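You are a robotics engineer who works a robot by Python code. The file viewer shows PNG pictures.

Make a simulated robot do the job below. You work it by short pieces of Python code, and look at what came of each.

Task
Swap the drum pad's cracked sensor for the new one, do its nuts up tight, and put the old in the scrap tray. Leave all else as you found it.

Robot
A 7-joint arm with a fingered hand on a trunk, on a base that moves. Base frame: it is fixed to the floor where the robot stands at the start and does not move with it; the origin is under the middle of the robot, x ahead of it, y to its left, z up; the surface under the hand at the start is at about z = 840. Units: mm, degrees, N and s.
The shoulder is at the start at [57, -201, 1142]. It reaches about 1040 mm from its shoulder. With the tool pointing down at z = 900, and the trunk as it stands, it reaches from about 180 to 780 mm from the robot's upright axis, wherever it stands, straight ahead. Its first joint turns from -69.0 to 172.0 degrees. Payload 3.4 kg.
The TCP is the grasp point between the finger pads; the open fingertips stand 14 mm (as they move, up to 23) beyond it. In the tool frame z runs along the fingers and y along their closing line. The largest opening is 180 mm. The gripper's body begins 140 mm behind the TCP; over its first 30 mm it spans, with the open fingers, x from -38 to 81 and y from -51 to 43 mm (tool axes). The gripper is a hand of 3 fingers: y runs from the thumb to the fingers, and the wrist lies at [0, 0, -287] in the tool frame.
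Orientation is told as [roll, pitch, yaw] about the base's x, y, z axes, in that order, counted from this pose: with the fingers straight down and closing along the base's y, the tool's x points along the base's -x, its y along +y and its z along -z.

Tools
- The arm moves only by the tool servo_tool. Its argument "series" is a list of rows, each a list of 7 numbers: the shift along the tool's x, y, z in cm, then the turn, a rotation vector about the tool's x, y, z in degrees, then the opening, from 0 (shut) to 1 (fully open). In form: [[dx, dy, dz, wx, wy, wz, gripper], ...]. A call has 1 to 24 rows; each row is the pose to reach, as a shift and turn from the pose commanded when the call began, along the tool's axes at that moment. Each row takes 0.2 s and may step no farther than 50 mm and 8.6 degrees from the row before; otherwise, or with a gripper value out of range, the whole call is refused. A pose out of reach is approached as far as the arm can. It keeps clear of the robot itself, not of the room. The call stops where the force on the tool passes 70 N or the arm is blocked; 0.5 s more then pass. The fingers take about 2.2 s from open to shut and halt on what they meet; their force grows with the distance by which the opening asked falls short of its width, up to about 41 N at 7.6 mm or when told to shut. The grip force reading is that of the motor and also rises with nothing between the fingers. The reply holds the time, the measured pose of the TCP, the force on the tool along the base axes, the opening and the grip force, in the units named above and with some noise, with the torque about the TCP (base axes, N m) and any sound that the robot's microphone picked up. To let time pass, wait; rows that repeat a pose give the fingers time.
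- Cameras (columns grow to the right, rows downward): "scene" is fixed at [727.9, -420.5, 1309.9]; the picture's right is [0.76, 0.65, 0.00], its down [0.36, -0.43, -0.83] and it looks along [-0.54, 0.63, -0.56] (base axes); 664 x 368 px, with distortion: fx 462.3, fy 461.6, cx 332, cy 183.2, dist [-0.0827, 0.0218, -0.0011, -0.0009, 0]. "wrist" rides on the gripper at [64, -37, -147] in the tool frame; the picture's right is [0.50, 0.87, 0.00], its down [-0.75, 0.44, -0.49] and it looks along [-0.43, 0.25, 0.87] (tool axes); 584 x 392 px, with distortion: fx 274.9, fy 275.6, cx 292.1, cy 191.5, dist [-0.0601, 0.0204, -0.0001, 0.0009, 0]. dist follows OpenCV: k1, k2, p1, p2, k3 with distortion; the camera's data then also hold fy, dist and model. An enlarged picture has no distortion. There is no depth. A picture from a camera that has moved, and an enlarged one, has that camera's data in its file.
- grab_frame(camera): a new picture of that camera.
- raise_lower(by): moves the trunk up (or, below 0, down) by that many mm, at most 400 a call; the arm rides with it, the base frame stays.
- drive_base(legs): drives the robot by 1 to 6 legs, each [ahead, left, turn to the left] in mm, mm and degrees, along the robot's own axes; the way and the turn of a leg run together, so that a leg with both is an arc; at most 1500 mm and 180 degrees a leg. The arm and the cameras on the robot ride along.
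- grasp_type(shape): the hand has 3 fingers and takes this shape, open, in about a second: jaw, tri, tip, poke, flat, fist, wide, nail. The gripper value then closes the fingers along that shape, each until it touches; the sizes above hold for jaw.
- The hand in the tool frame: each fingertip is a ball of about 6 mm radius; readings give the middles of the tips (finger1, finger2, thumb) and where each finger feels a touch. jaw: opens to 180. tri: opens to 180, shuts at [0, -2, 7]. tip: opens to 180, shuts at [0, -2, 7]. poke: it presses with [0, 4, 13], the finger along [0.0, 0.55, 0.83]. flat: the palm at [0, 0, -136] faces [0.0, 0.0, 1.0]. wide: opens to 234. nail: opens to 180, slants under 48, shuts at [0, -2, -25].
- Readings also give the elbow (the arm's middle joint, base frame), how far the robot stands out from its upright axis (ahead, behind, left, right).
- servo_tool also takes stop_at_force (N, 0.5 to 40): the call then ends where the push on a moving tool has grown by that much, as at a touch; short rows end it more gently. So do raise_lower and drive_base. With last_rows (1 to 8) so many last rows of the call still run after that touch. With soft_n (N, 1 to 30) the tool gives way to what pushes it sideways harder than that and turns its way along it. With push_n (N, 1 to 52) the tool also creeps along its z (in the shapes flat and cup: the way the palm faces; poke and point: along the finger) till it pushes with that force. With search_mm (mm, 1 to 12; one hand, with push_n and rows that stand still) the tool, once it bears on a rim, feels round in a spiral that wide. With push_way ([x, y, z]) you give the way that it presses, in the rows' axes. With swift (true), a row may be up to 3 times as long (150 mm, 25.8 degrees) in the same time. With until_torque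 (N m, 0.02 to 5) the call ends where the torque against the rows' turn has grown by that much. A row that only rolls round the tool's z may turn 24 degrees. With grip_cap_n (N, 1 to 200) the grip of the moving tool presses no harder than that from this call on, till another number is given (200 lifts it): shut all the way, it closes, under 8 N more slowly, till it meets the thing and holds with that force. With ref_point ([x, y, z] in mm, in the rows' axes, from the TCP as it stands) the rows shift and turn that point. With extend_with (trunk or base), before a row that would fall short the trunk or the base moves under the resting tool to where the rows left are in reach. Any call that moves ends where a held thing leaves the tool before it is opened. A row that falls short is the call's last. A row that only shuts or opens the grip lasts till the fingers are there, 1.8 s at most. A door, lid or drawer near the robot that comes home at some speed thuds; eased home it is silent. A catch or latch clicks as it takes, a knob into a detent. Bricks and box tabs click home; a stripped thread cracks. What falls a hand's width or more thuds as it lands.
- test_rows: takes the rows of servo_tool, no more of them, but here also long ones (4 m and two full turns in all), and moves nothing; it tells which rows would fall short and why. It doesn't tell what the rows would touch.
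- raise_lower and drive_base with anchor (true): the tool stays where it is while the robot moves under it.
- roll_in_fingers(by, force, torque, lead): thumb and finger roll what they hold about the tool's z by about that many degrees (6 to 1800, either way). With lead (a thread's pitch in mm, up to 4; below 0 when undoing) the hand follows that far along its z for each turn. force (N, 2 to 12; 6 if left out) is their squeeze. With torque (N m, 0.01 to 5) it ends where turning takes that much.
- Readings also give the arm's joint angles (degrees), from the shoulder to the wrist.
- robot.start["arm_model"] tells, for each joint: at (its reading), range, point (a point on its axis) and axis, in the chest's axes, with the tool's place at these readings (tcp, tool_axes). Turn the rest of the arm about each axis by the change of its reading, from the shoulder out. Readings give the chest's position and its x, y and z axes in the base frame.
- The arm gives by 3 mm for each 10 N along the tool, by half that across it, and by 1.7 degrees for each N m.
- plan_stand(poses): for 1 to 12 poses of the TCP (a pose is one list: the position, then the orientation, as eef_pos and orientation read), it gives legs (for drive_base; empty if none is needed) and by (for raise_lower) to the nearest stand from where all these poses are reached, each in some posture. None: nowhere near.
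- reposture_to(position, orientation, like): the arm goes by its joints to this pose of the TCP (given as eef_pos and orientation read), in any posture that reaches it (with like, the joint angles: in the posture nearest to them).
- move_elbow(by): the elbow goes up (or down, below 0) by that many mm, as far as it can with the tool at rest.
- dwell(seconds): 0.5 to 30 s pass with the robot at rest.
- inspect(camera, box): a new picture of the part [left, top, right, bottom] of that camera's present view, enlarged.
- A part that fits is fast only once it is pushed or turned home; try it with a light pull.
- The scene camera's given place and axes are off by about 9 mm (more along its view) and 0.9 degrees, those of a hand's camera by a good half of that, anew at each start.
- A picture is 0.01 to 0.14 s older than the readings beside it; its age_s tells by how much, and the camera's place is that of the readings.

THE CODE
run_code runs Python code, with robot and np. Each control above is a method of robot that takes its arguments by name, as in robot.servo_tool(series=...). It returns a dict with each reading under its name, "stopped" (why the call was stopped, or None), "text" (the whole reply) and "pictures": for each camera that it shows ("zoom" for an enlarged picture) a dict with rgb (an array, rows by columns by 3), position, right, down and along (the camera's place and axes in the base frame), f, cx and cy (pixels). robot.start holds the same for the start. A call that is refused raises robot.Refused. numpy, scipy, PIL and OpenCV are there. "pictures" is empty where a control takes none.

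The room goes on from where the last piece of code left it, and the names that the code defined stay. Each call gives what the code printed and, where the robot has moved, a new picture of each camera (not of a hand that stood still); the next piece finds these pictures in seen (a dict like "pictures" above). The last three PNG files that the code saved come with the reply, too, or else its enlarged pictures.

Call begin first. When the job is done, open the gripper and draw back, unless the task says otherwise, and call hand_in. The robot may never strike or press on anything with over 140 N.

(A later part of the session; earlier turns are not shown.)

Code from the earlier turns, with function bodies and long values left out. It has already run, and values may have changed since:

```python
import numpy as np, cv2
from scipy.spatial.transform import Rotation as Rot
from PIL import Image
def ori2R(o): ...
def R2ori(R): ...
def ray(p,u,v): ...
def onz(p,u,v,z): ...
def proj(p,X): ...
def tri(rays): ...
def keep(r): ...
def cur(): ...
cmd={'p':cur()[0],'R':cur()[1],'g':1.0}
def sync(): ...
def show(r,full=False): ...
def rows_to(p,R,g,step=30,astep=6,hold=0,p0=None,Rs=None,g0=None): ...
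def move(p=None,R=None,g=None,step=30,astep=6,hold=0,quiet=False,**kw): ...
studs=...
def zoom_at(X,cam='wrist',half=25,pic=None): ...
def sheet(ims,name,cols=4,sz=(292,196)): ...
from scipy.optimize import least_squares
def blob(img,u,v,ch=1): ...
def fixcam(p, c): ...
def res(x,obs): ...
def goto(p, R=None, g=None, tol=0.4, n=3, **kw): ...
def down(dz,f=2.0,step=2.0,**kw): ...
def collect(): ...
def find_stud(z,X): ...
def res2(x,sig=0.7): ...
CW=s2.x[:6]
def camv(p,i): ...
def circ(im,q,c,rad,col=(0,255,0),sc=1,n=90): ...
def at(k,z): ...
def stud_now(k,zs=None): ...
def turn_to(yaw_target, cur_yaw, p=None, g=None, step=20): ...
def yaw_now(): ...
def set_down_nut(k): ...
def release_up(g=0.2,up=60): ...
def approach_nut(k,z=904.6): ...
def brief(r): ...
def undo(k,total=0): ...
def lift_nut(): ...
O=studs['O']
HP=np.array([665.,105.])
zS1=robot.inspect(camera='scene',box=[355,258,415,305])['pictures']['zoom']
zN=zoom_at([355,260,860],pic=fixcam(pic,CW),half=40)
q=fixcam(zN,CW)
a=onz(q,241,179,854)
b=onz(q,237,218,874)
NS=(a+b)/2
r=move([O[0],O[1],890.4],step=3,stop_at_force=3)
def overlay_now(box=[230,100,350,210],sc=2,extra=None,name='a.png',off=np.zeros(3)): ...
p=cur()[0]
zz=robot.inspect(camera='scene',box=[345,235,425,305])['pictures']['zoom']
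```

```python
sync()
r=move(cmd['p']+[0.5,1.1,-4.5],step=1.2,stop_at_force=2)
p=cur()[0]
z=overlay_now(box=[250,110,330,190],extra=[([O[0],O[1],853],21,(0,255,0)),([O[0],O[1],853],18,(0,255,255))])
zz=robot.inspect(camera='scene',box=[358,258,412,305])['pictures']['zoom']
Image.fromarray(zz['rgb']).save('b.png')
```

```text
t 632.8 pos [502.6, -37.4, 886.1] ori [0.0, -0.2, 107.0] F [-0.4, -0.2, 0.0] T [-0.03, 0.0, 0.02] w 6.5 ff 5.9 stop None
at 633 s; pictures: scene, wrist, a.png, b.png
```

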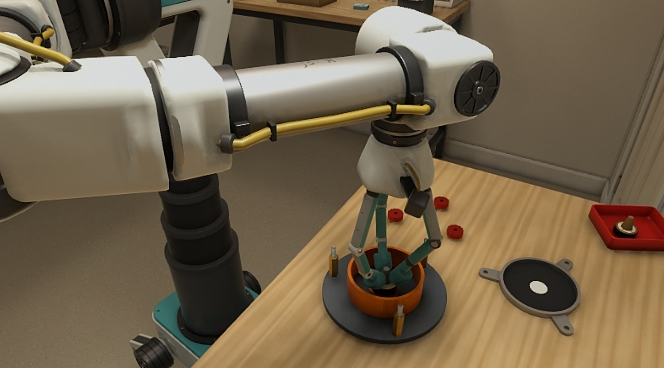

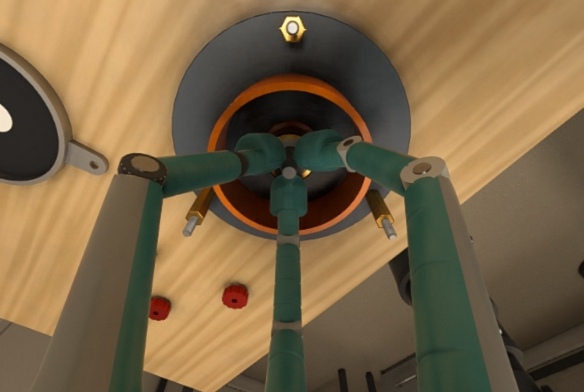

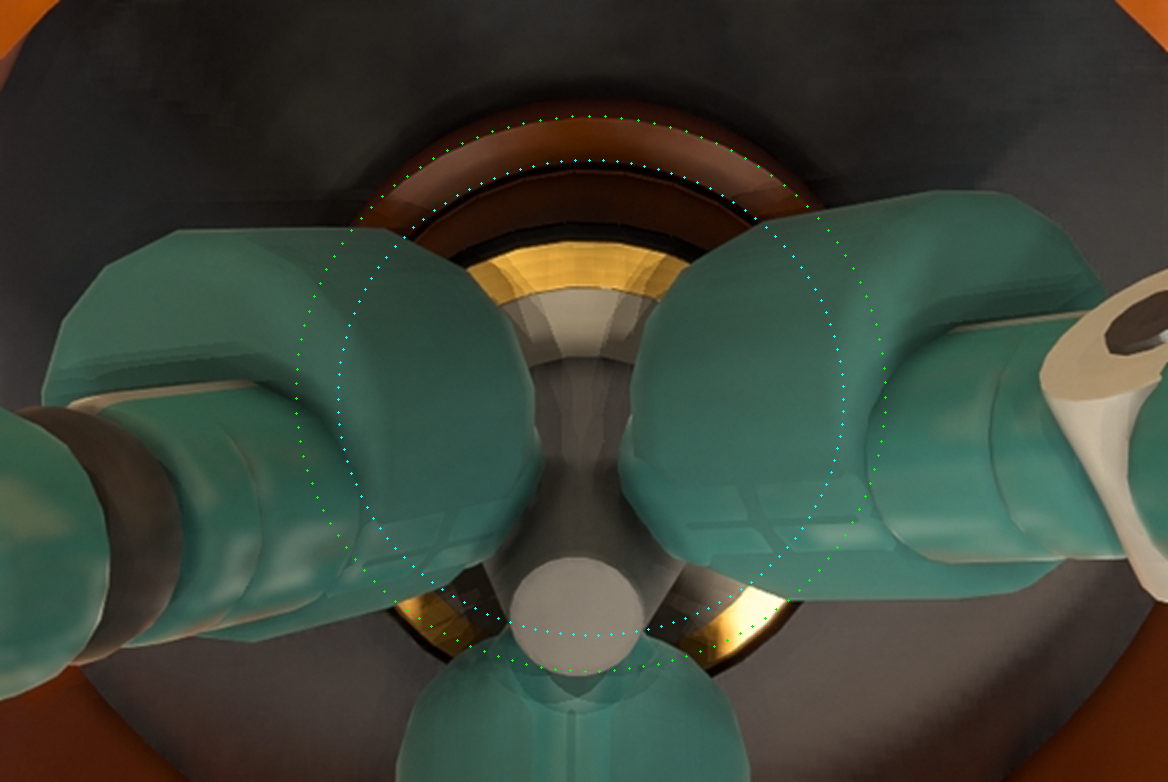

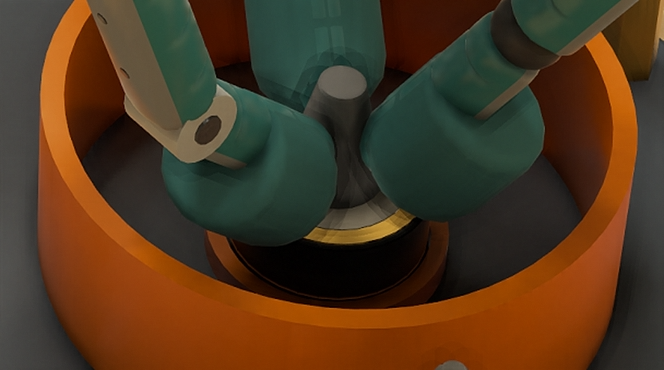

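```python
r=down(11,f=2.5,step=0.7); print(r['text'])
z=overlay_now(box=[250,110,330,190],sc=1,extra=[])
zz=robot.inspect(camera='scene',box=[358,258,412,305])['pictures']['zoom']
Image.fromarray(zz['rgb']).save('b.png')
```

```text
STOPPED: stopped in row 11: the force on the tool changed by as much as was asked; the commanded pose now lies on the row's line, as far along as the tool got
t 635.5 pos [501.9, -37.3, 881.4] ori [0.1, -0.2, 107.0] F [-0.5, 0.4, 0.9] T [0.0, -0.01, 0.04] w 7.2 ff 6.1 stop stopped in row 11: the force on the tool changed by as much as was asked; the commanded pose now lies on the row's line, as far along as the tool got
time: 635.5
eef_pos: [501.9, -37.3, 881.4]
orientation: [0.1, -0.2, 107.0]
ft_force: [-0.5, 0.4, 0.9]
ft_torque: [0.0, -0.01, 0.04]
gripper_width: 7.2
finger_force: 6.1
shape: tip
fingertips: [[8.8, 4.7, 6.9], [-9.6, 6.0, 6.8], [0.2, -9.0, 6.8]]
touch: [[6.1, 3.0, 9.0], [-5.9, 4.3, 7.4], [0.8, -6.0, 8.1]]
joint angles: [97.3, 32.1, -94.5, 98.7, -88.5, 86.4, 50.1]
elbow: [390.5, -374.5, 1192.2]
joints allow a turn about the tool's z of: [120.0, -220.0]
trunk travel left (down, up): [-287.0, 255.0]
robot x, y, heading: [-2.7, -1.4, 0.6]
stands out: [611.0, 256.0, 238.0, 453.0]
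chest position: [28.7, -3.3, 1181.1]
chest axes: [[0.9961, 0.0115, -0.0874], [-0.0112, 0.9999, 0.0033], [0.0874, -0.0023, 0.9962]]
stopped in row 11: the force on the tool changed by as much as was asked; the commanded pose now lies on the row's line, as far along as the tool got
at 636 s; pictures: scene, wrist, a.png, b.png
```

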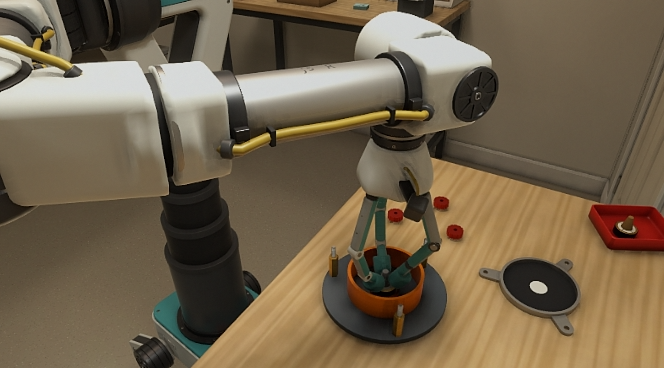

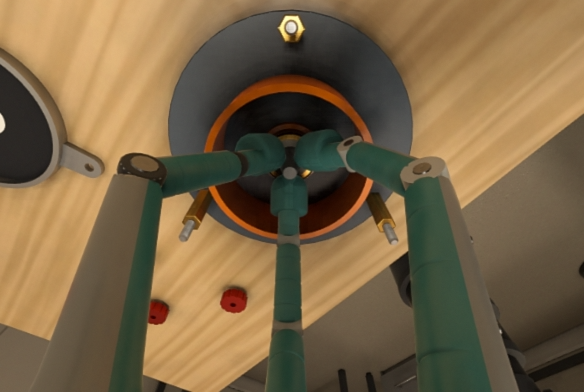

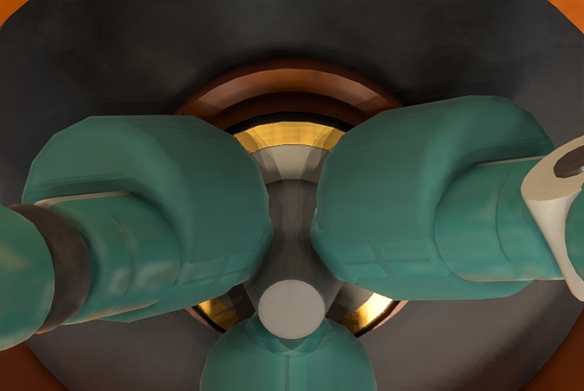

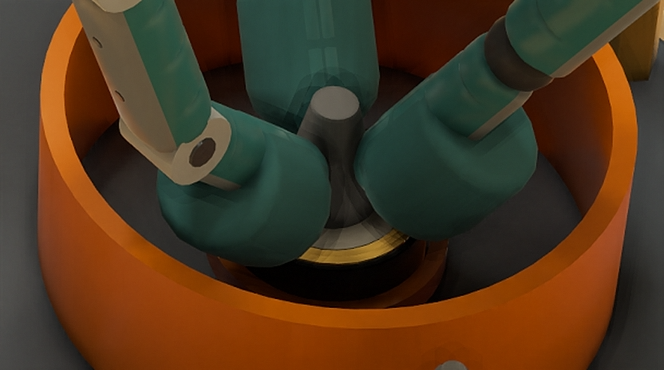

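```python
r=move(g=0.13,hold=3)
r=move(cmd['p']+[0,0,30],step=3)
r=move([O[0],O[1],945],g=0.6,step=8)
pic=robot.grab_frame(camera='wrist')['pictures']['wrist']
zS2=zoom_at([O[0],O[1],860],pic=fixcam(pic,CW),half=45)
zS3=robot.inspect(camera='scene',box=[355,258,415,305])['pictures']['zoom']
Image.fromarray(zS2['rgb']).save('a.png')
Image.fromarray(np.vstack([zS1['rgb'],zS3['rgb']])).save('b.png')
```

```text
t 637.4 pos [502.2, -37.4, 881.1] ori [0.0, -0.2, 107.0] F [-0.4, -0.7, -0.4] T [-0.01, 0.0, -0.02] w 23.3 ff 0.1 stop None
t 639.9 pos [503.1, -36.7, 910.9] ori [0.0, -0.2, 107.0] F [-1.0, 0.4, -0.2] T [0.03, -0.02, 0.01] w 23.3 ff 0.0 stop None
t 641.5 pos [502.1, -38.0, 944.0] ori [0.1, -0.3, 107.0] F [-0.3, 1.1, 0.8] T [0.0, -0.02, -0.01] w 108.7 ff 0.2 stop None
at 642 s; pictures: scene, wrist, a.png, b.png
```

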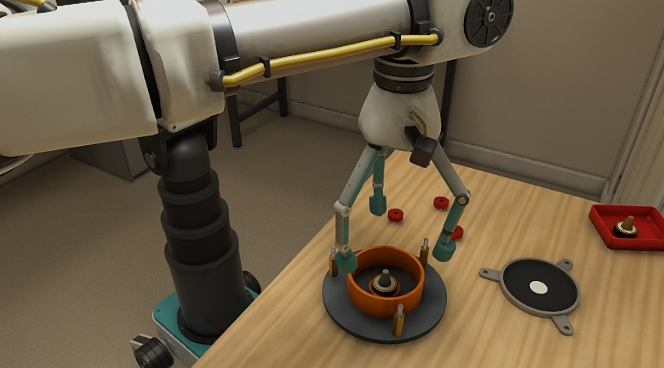

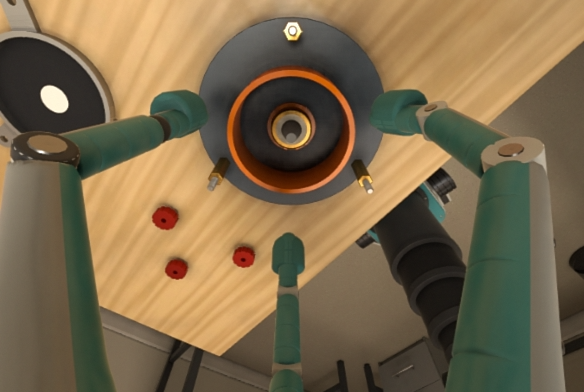

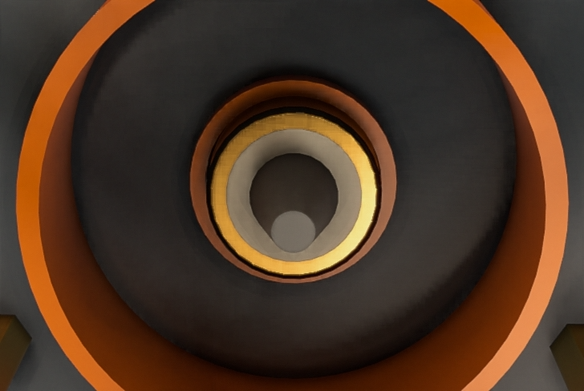

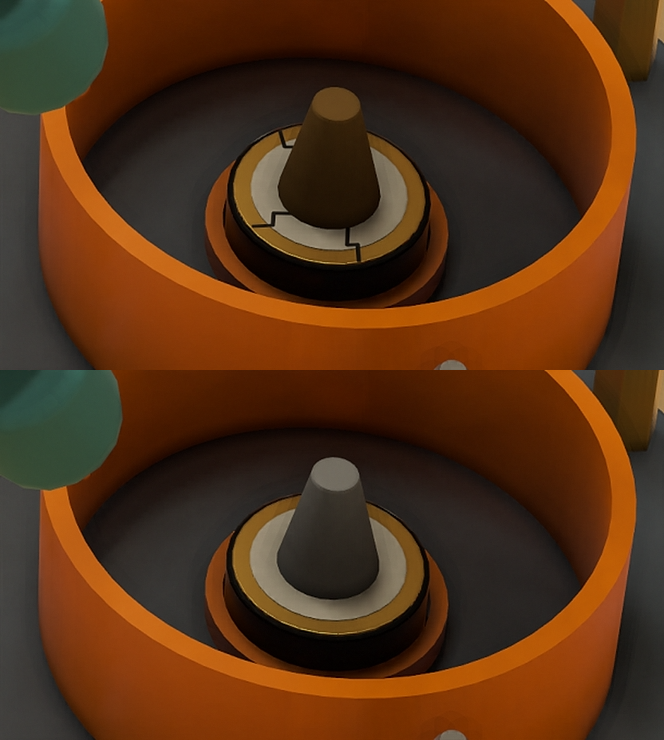

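```python
r=move([666,105,945],[0,0,106.5],g=0.72,step=20)
r=goto([666,105,890],step=10,n=1)
zH=robot.inspect(camera='wrist',box=[160,0,420,240])['pictures']['zoom']
q=fixcam(zH,CW)
for k in 'ABC':
    d=studs[k]-O; print(k,proj(q,[666+d[0],105+d[1],847]))
print(proj(q,[666,105,843.5]))
```

```text
t 644.3 pos [666.5, 105.2, 944.7] ori [0.0, 0.1, 106.5] F [-0.1, 0.1, -0.4] T [0.02, -0.02, -0.04] w 131.1 ff 0.1 stop None
t 646.3 pos [666.2, 104.5, 890.0] ori [-0.1, 0.1, 106.5] F [0.5, 0.2, 0.3] T [0.0, -0.01, -0.01] w 131.1 ff 0.0 stop None
A [[422.57455214 316.53344932]]
B [[166.07510641 314.23739769]]
C [[296.37863153  57.83543235]]
[[294.91362744 242.44739864]]
at 646 s; pictures: scene, wrist, 442_zoom.png
```

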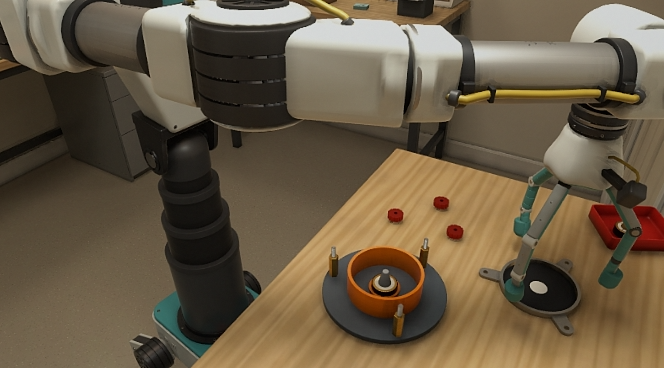

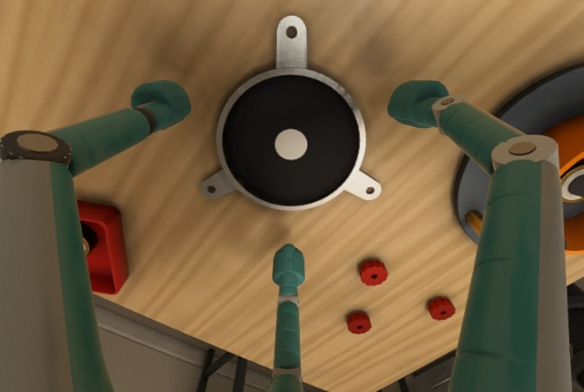

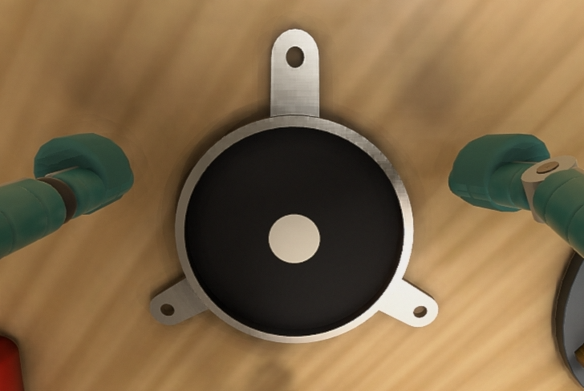

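```python
H={k:onz(q,*uv,846.5) for k,uv in {'A':(420,311),'B':(167,310),'C':(295,56)}.items()}
hc=np.mean(list(H.values()),0); print(hc,[ (np.linalg.norm(H[k]-hc).round(2),np.degrees(np.arctan2(*(H[k]-hc)[[1,0]])).round(2)) for k in 'ABC'],[np.degrees(np.arctan2(*(studs[k]-O)[[1,0]])).round(2) for k in 'ABC'])
r=move([hc[0],hc[1],864],g=0.66,step=5)
r=down(14,f=2.5,step=1.0)
r=move(cmd['p']+[0,0,0.6],quiet=True)
r=move(g=0.0,hold=4,grip_cap_n=7); print(r['text'])
z=zoom_at([*HP,848],cam='scene',half=60)
```

```text
[667.64749937 104.08473341 846.5       ] [(np.float64(72.42), np.float64(-163.19)), (np.float64(72.74), np.float64(76.81)), (np.float64(72.58), np.float64(-43.41))] [np.float64(-163.46), np.float64(76.6), np.float64(-43.46)]
t 647.9 pos [667.4, 104.9, 865.6] ori [-0.1, 0.1, 106.5] F [-0.7, 0.7, 0.2] T [0.0, -0.01, -0.01] w 119.7 ff 0.0 stop None
STOPPED: stopped in row 13: the force on the tool changed by as much as was asked; the commanded pose now lies on the row's line, as far along as the tool got
t 651.0 pos [669.4, 104.2, 853.9] ori [0.0, 0.0, 106.5] F [0.2, 0.2, 0.9] T [0.02, 0.0, 0.0] w 119.2 ff 0.2 stop stopped in row 13: the force on the tool changed by as much as was asked; the commanded pose now lies on the row's line, as far along as the tool got
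t 653.3 pos [668.6, 106.6, 854.5] ori [0.0, 0.1, 106.5] F [-0.7, 0.0, 0.0] T [0.0, -0.01, -0.01] w 100.3 ff 7.2 stop None
time: 653.3
eef_pos: [668.6, 106.6, 854.5]
orientation: [0.0, 0.1, 106.5]
ft_force: [-0.7, 0.0, 0.0]
mean force: [-0.11, 0.13, 0.35]
ft_torque: [0.0, -0.01, -0.01]
gripper_width: 100.3
finger_force: 7.2
shape: tip
fingertips: [[50.4, 28.5, 6.7], [-51.6, 28.5, 6.9], [-0.6, -56.7, 6.5]]
touch: [[46.0, 26.9, 6.3], [-47.4, 26.8, 7.3], [0.0, -50.7, 7.1]]
joint angles: [93.5, -0.3, -94.4, 43.0, -88.0, 86.0, 27.3]
elbow: [429.4, -165.4, 1168.2]
joints allow a turn about the tool's z of: [140.0, -190.0]
trunk travel left (down, up): [-287.0, 255.0]
robot x, y, heading: [-2.7, -1.4, 0.6]
stands out: [764.0, 256.0, 238.0, 262.0]
chest position: [30.7, -2.5, 1181.2]
chest axes: [[0.996, 0.0113, -0.0883], [-0.0112, 0.9999, 0.0016], [0.0883, -0.0006, 0.9961]]
at 653 s; pictures: scene, wrist, 449_zoom.png
```

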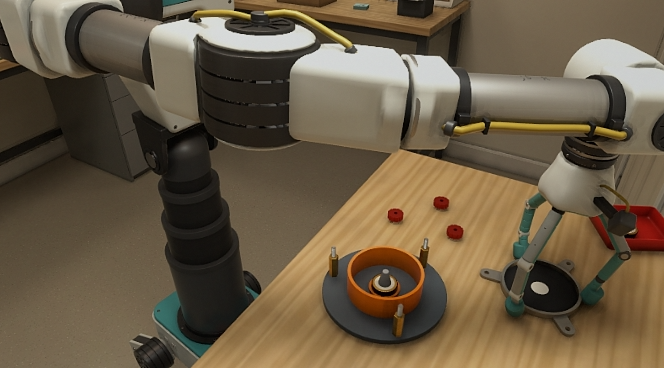

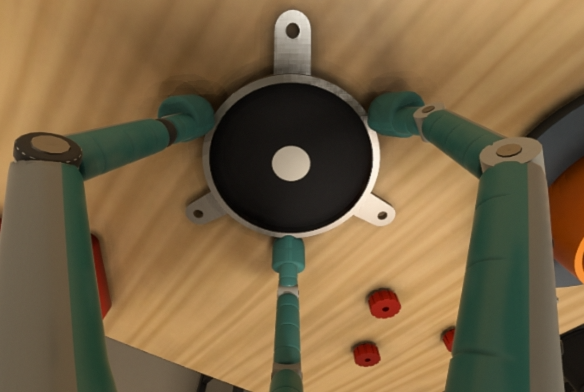

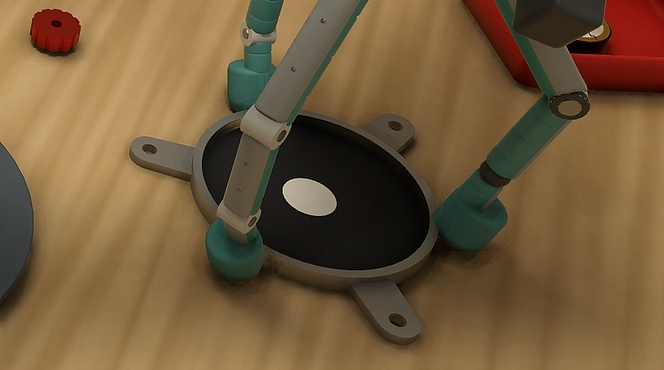

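```python
r=move(g=0.0,hold=2,grip_cap_n=11); print(r.get('touch'))
r=move(cmd['p']+[0,0,8],step=1.0)
r=keep(robot.dwell(seconds=1.5)); print(r['text'])
z=zoom_at([*HP,852],cam='scene',half=60)
zH1=robot.inspect(camera='wrist',box=[130,0,450,290])['pictures']['zoom']
```

```text
t 654.0 pos [668.7, 106.7, 854.7] ori [-0.1, 0.1, 106.5] F [-0.1, -1.1, 0.6] T [0.0, 0.01, 0.0] w 99.3 ff 10.9 stop None
[[45.3, 27.3, 7.1], [-48.0, 26.8, 7.3], [0.5, -50.7, 6.9]]
t 656.2 pos [669.2, 104.5, 861.2] ori [-0.1, 0.1, 106.5] F [0.7, -0.3, 0.0] T [0.0, -0.01, 0.01] w 99.0 ff 11.2 stop None
time: 657.7
eef_pos: [669.2, 104.6, 861.2]
orientation: [-0.1, 0.1, 106.5]
ft_force: [-0.8, 0.2, -0.2]
mean force: [0.08, -0.08, -0.76]
ft_torque: [0.02, 0.0, 0.02]
gripper_width: 99.0
finger_force: 10.7
shape: tip
fingertips: [[48.7, 29.1, 7.2], [-51.6, 28.5, 6.9], [-0.3, -55.1, 7.2]]
touch: [[45.2, 27.1, 6.7], [-47.1, 27.0, 6.8], [-0.5, -51.1, 6.8]]
joint angles: [94.1, -0.1, -94.1, 43.4, -87.8, 86.5, 27.6]
elbow: [431.8, -162.9, 1172.0]
trunk travel left (down, up): [-287.0, 255.0]
robot x, y, heading: [-2.7, -1.4, 0.6]
stands out: [763.0, 256.0, 238.0, 262.0]
chest position: [30.7, -2.5, 1181.2]
chest axes: [[0.996, 0.0113, -0.0883], [-0.0112, 0.9999, 0.0016], [0.0883, -0.0006, 0.9961]]
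at 658 s; pictures: scene, wrist, 455_zoom.png, 456_zoom.png
```

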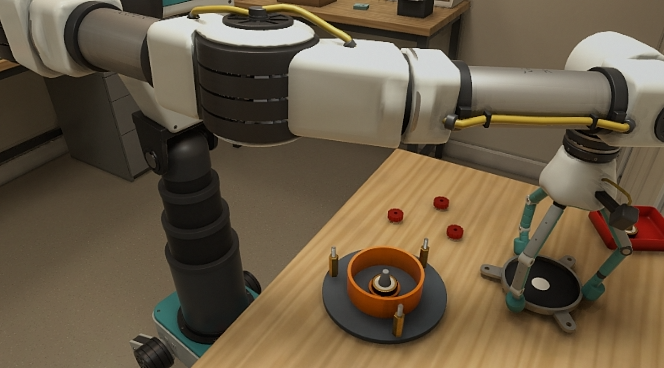

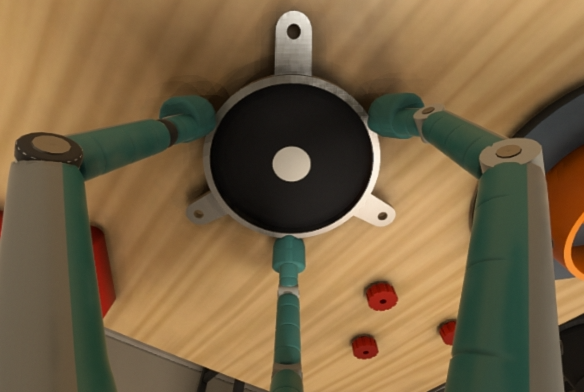

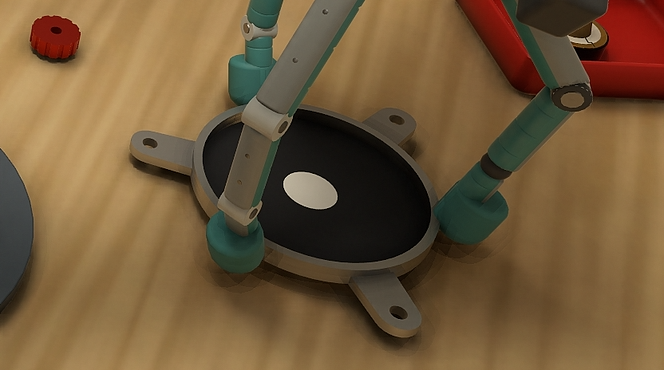

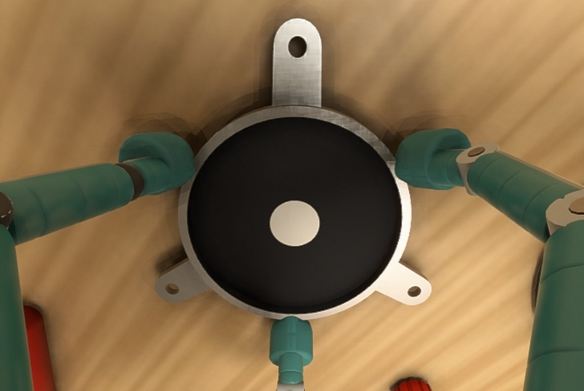

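```python
r=move([666,105,950],step=8)
r=move([O[0],O[1],950],[0,0,106.5],step=12)
r=goto([O[0],O[1],935],step=5,n=1)
r=move([O[0],O[1],921],step=2,stop_at_force=3)
def ear_views(name='a.png',zt=None):
    pic=robot.grab_frame(camera='wrist')['pictures']['wrist']; out={}; ims=[]
    for k in 'ABC':
        out[k]=zoom_at(at(k,zt or 902),pic=fixcam(pic,CW),half=22)
        ims.append(out[k]['rgb'])
    pic=robot.grab_frame(camera='scene')['pictures']['scene']
    for k,uv in zip('ABC',[(334,248),(427,241),(401,305)]):
        z=robot.inspect(camera='scene',box=[uv[0]-20,uv[1]-22,uv[0]+20,uv[1]+14])['pictures']['zoom']; out['s'+k]=z
        ims.append(z['rgb'][:,56:608])
    sheet(ims,name,cols=3,sz=(584,392))
    return out
E=ear_views()
```

```text
t 660.4 pos [664.9, 105.8, 949.5] ori [-0.1, 0.1, 106.5] F [0.1, -1.2, -1.4] T [0.0, 0.01, 0.0] w 99.0 ff 11.2 stop None
t 664.6 pos [499.0, -35.6, 951.1] ori [-0.1, 0.1, 106.5] F [-0.7, -0.3, -0.5] T [0.01, 0.01, -0.02] w 98.9 ff 11.1 stop None
t 666.2 pos [501.0, -36.9, 934.7] ori [0.0, 0.1, 106.5] F [0.6, -0.7, -0.8] T [0.01, 0.0, 0.0] w 98.9 ff 11.3 stop None
t 668.1 pos [502.3, -35.5, 919.3] ori [0.0, 0.1, 106.5] F [0.3, -0.4, -1.5] T [-0.01, 0.01, -0.02] w 99.6 ff 10.6 stop None
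at 668 s; pictures: scene, wrist, a.png
```

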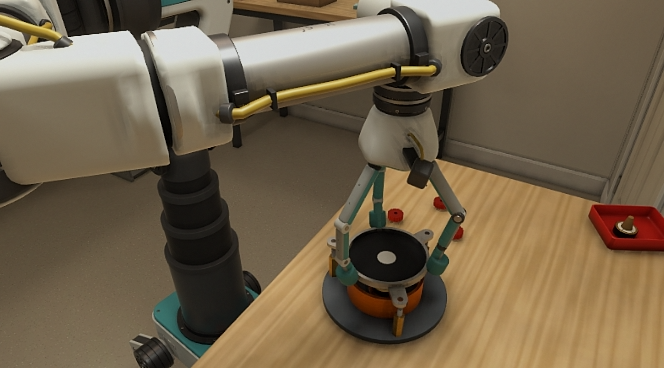

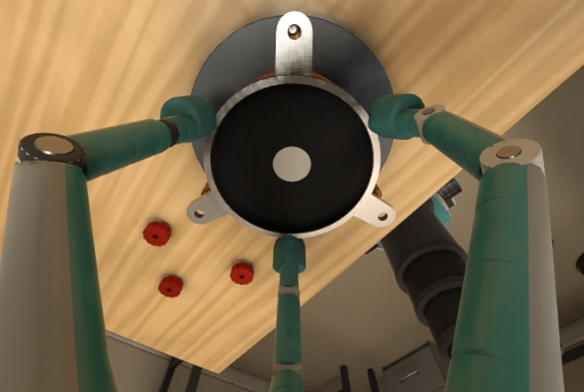

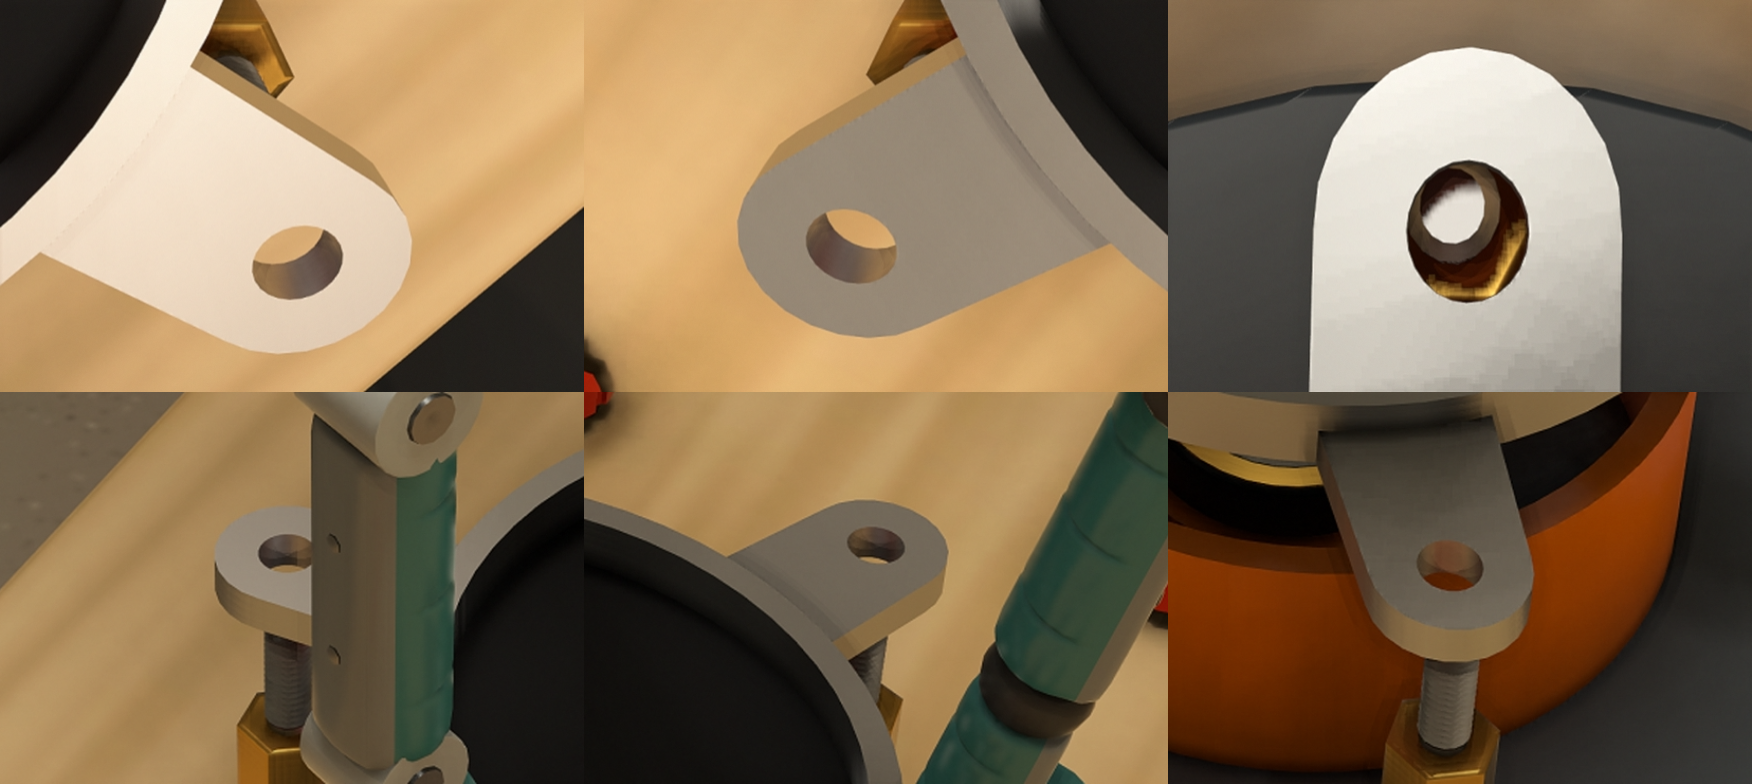

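```python
def hoop_fit(E,holes,studC):
    rays={k:ray(fixcam(E[k],CW),*holes[k]) for k in 'ABC'}
    def f(x):
        Rm=Rot.from_rotvec([x[4],x[5],x[3]],degrees=True).as_matrix(); out=[]
        for k in 'ABC':
            d=studs[k]-O; d[2]=0
            P=x[:3]+Rm@d; o,dd=rays[k]; out+=list((np.eye(3)-np.outer(dd,dd))@(P-o)/0.1)
        return np.r_[out,x[4]/0.7,x[5]/0.7]
    s=least_squares(f,np.r_[O[0],O[1],905,0,0,0])
    off=onz(fixcam(E['C'],CW),*studC,899.2)-studs['C']
    print('hoop',s.x.round(2),'res',np.abs(s.fun).max().round(2),'scene offset',off.round(2))
    print('shift needed',(O[:2]+off[:2]-s.x[:2]).round(2),'yaw needed',-s.x[3].round(2))
    return O[:2]+off[:2]-s.x[:2],-s.x[3]
sh,dy=hoop_fit(E,{'A':(297,262),'B':(267,246),'C':(300,231)},(284,211))
```

```text
hoop [ 5.0054e+02 -3.5560e+01  9.0814e+02 -5.6000e-01  3.0000e-02 -4.0000e-02] res 0.05 scene offset [-0.03  0.64 -0.06]
shift needed [ 1.03 -0.66] yaw needed 0.56
at 668 s; pictures: none, as the robot has not moved
```

```python
sync()
o=R2ori(cmd['R'])
r=move(cmd['p']+[1.0,-0.66,-2.5],[0,0,o[2]+0.56],step=1,stop_at_force=3)
E=ear_views()
```

```text
t 669.1 pos [503.9, -36.5, 916.3] ori [0.0, 0.0, 107.0] F [-0.5, 0.6, -1.3] T [0.01, -0.04, 0.0] w 99.9 ff 10.7 stop None
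at 669 s; pictures: scene, wrist, a.png
```

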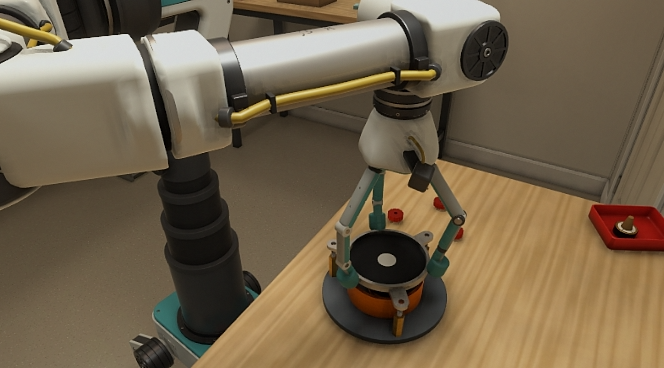

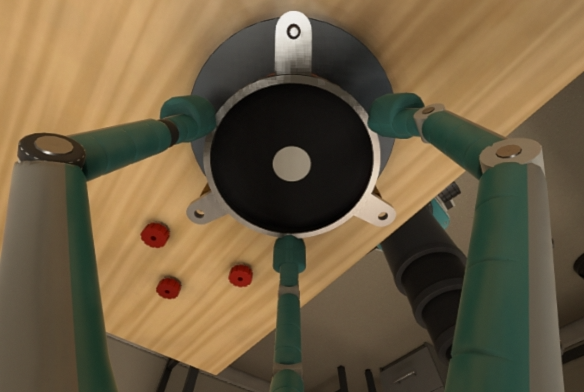

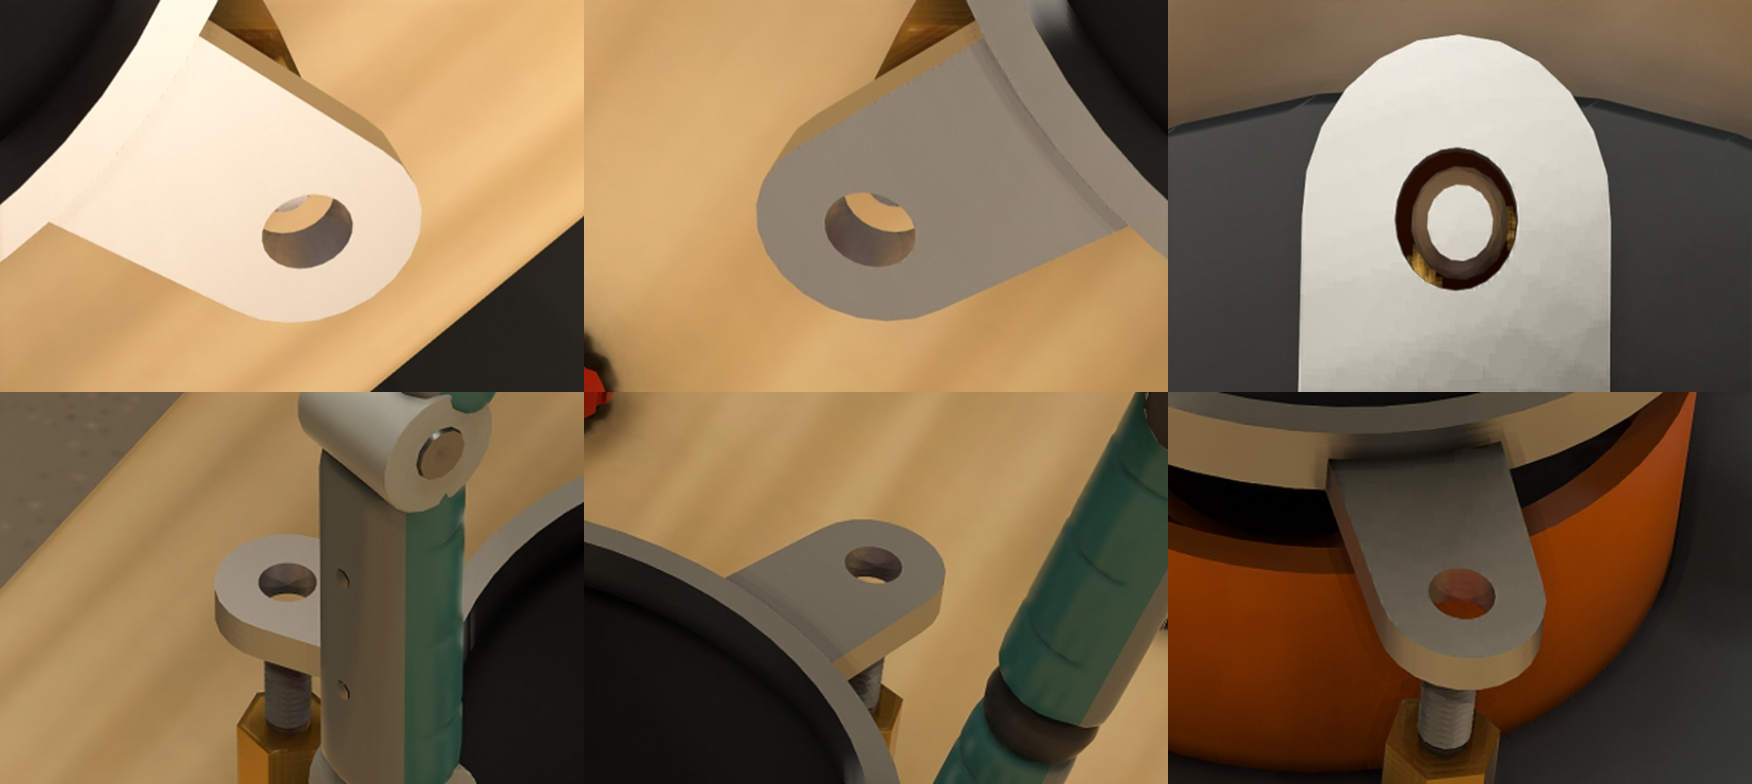

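```python
r=down(6,f=3,step=0.7)
E=ear_views('a.png',899)
if not r['stopped']:
    r=down(16,f=3,step=0.8)
    E=ear_views('b.png',893)
print(r['text'])
```

```text
t 671.2 pos [503.9, -36.8, 911.6] ori [0.0, 0.0, 107.0] F [-0.1, -0.3, -0.3] T [0.02, 0.0, 0.02] w 99.9 ff 10.6 stop None
STOPPED: stopped in row 19: the force on the tool changed by as much as was asked; the commanded pose now lies on the row's line, as far along as the tool got
t 675.6 pos [503.7, -37.6, 899.3] ori [0.0, 0.1, 107.0] F [0.0, -0.3, 0.2] T [0.0, -0.01, -0.03] w 99.8 ff 10.7 stop stopped in row 19: the force on the tool changed by as much as was asked; the commanded pose now lies on the row's line, as far along as the tool got
time: 675.6
eef_pos: [503.7, -37.6, 899.3]
orientation: [0.0, 0.1, 107.0]
ft_force: [0.0, -0.3, 0.2]
ft_torque: [0.0, -0.01, -0.03]
gripper_width: 99.8
finger_force: 10.7
shape: tip
fingertips: [[49.0, 30.3, 6.7], [-50.9, 30.1, 6.6], [-0.2, -55.3, 6.5]]
touch: [[45.4, 27.7, 6.6], [-46.3, 28.3, 7.2], [-0.2, -51.0, 7.0]]
joint angles: [97.1, 32.0, -91.7, 98.6, -88.5, 89.3, 50.2]
elbow: [392.9, -376.1, 1192.8]
joints allow a turn about the tool's z of: [120.0, -220.0]
trunk travel left (down, up): [-287.0, 255.0]
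robot x, y, heading: [-2.7, -1.4, 0.6]
stands out: [610.0, 256.0, 238.0, 450.0]
chest position: [29.3, -3.4, 1181.7]
chest axes: [[0.9961, 0.0115, -0.0874], [-0.0112, 0.9999, 0.0033], [0.0874, -0.0023, 0.9962]]
stopped in row 19: the force on the tool changed by as much as was asked; the commanded pose now lies on the row's line, as far along as the tool got
at 676 s; pictures: scene, wrist, a.png, b.png
```

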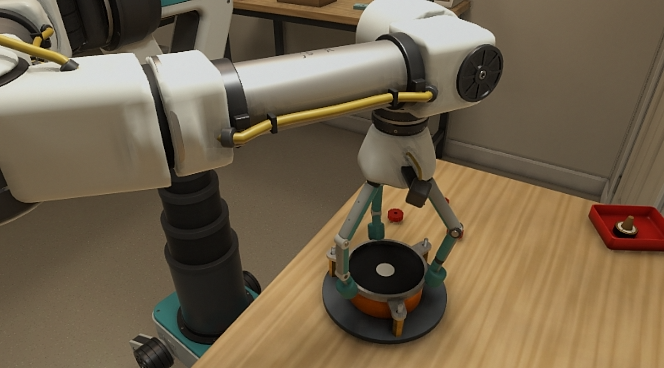

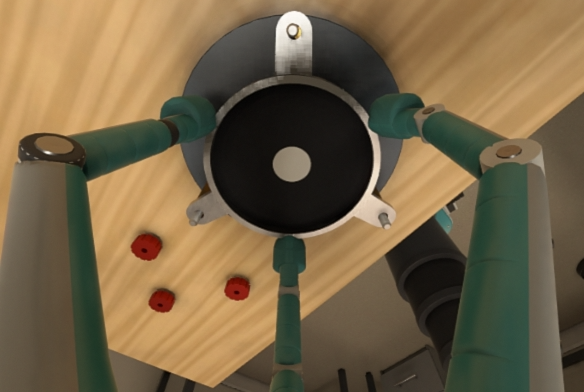

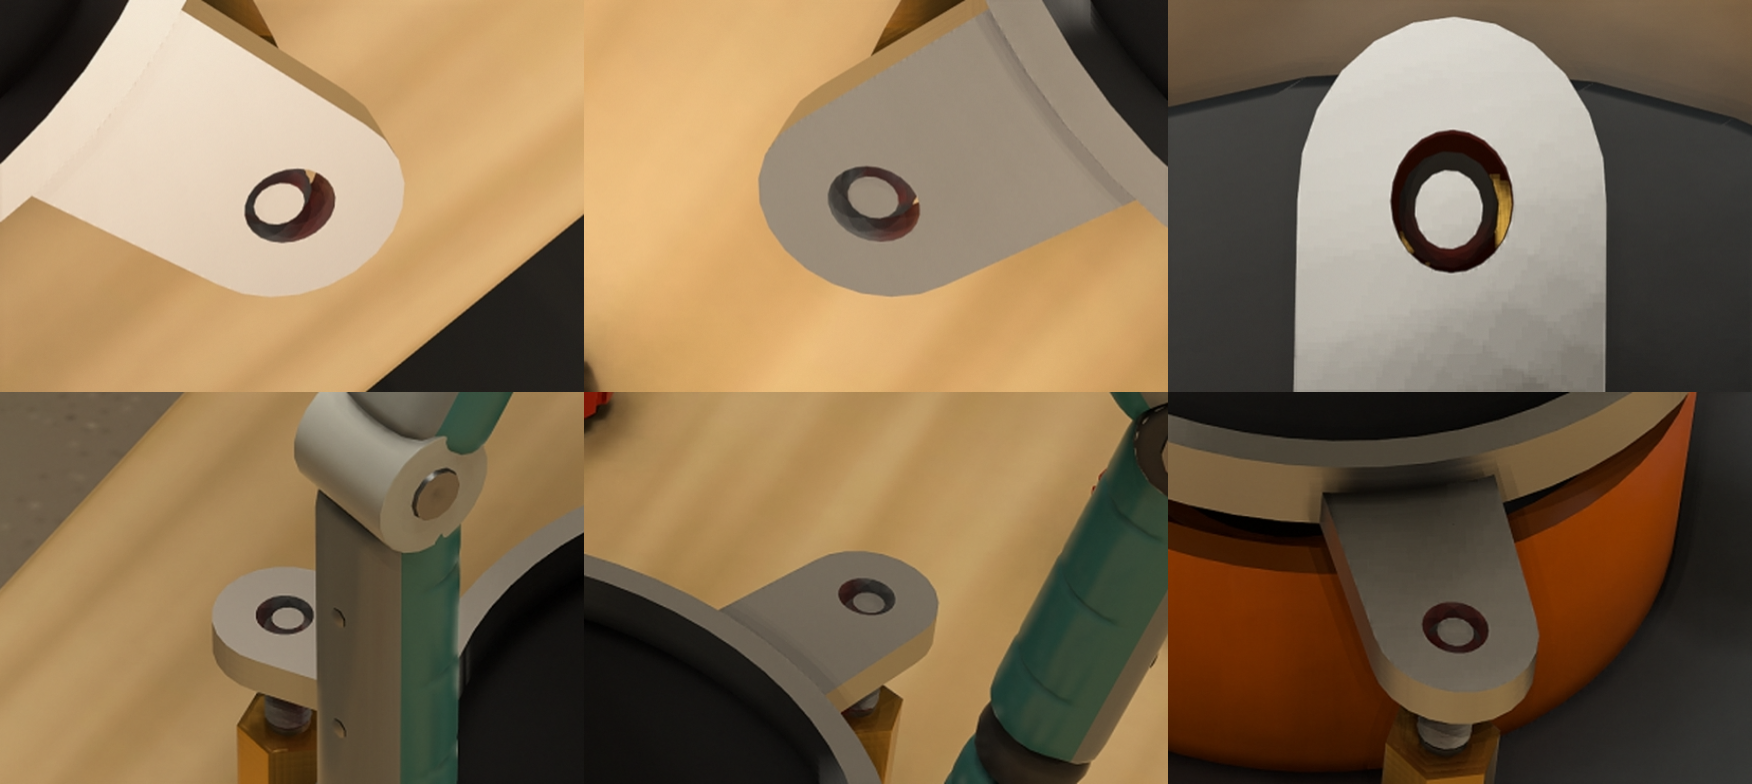

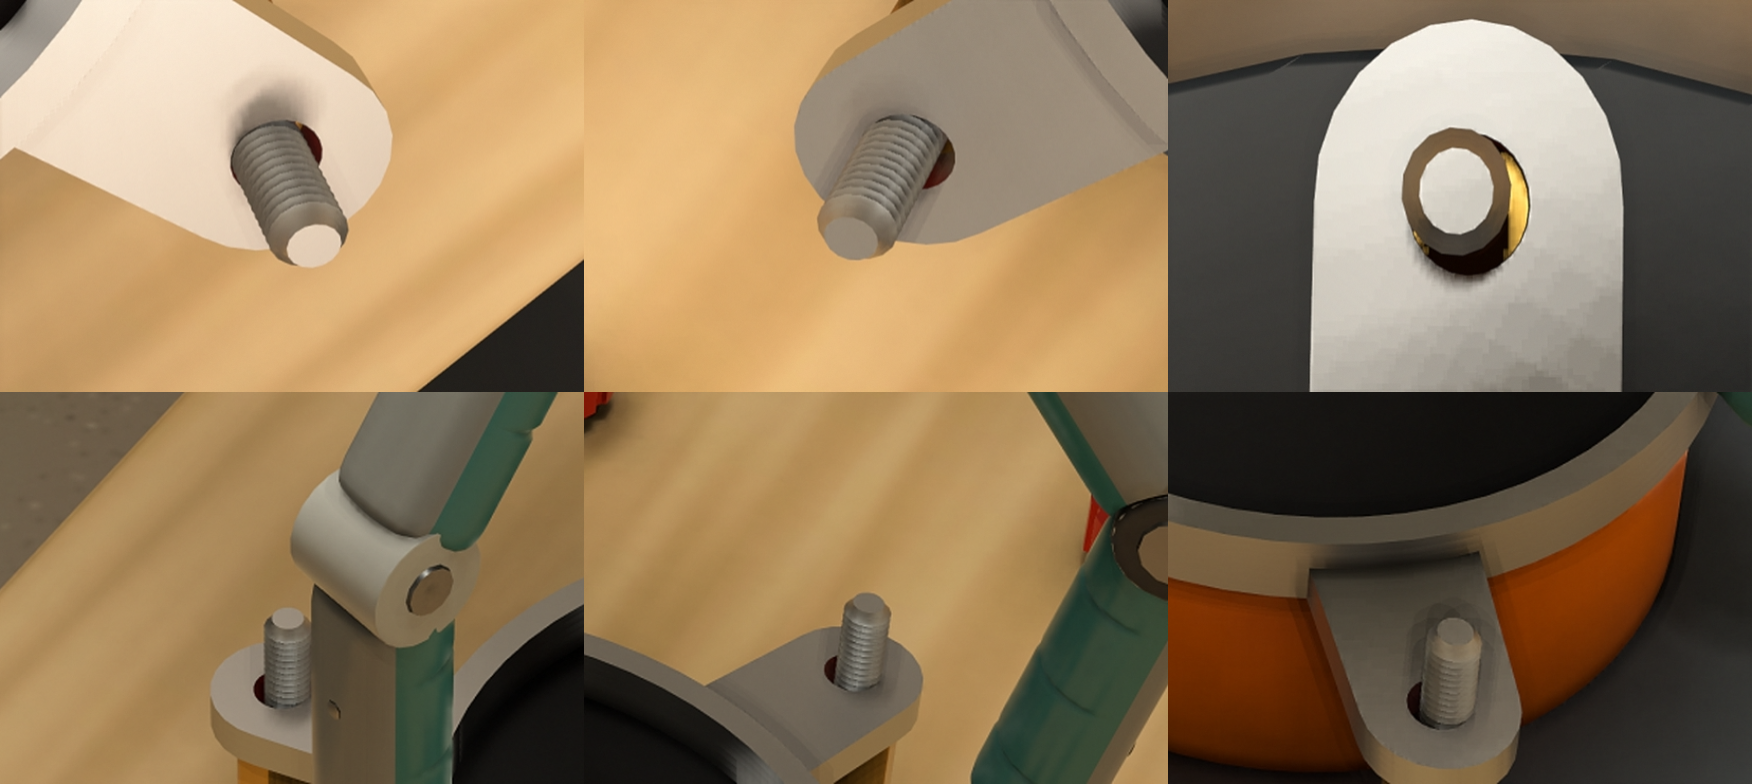

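```python
r=move(g=0.6,hold=2)
r=move(g=0.7,hold=1)
r=move(cmd['p']+[0,0,55],step=8)
z=robot.inspect(camera='scene',box=[310,220,460,345])
z=robot.inspect(camera='scene',box=[370,288,430,345])
```

```text
t 676.9 pos [503.8, -37.7, 899.0] ori [0.0, 0.0, 107.0] F [0.9, 0.4, 0.1] T [0.01, 0.02, -0.01] w 107.9 ff 0.1 stop None
t 677.9 pos [503.9, -37.7, 899.0] ori [0.0, 0.0, 107.0] F [1.3, -0.7, -0.1] T [0.01, 0.03, -0.02] w 125.7 ff 0.0 stop None
t 679.7 pos [503.3, -36.7, 952.4] ori [-0.1, 0.0, 107.0] F [0.3, -0.5, 0.5] T [-0.01, -0.02, -0.02] w 125.7 ff 0.0 stop None
at 680 s; pictures: scene, wrist, 504_zoom.png, 505_zoom.png
```

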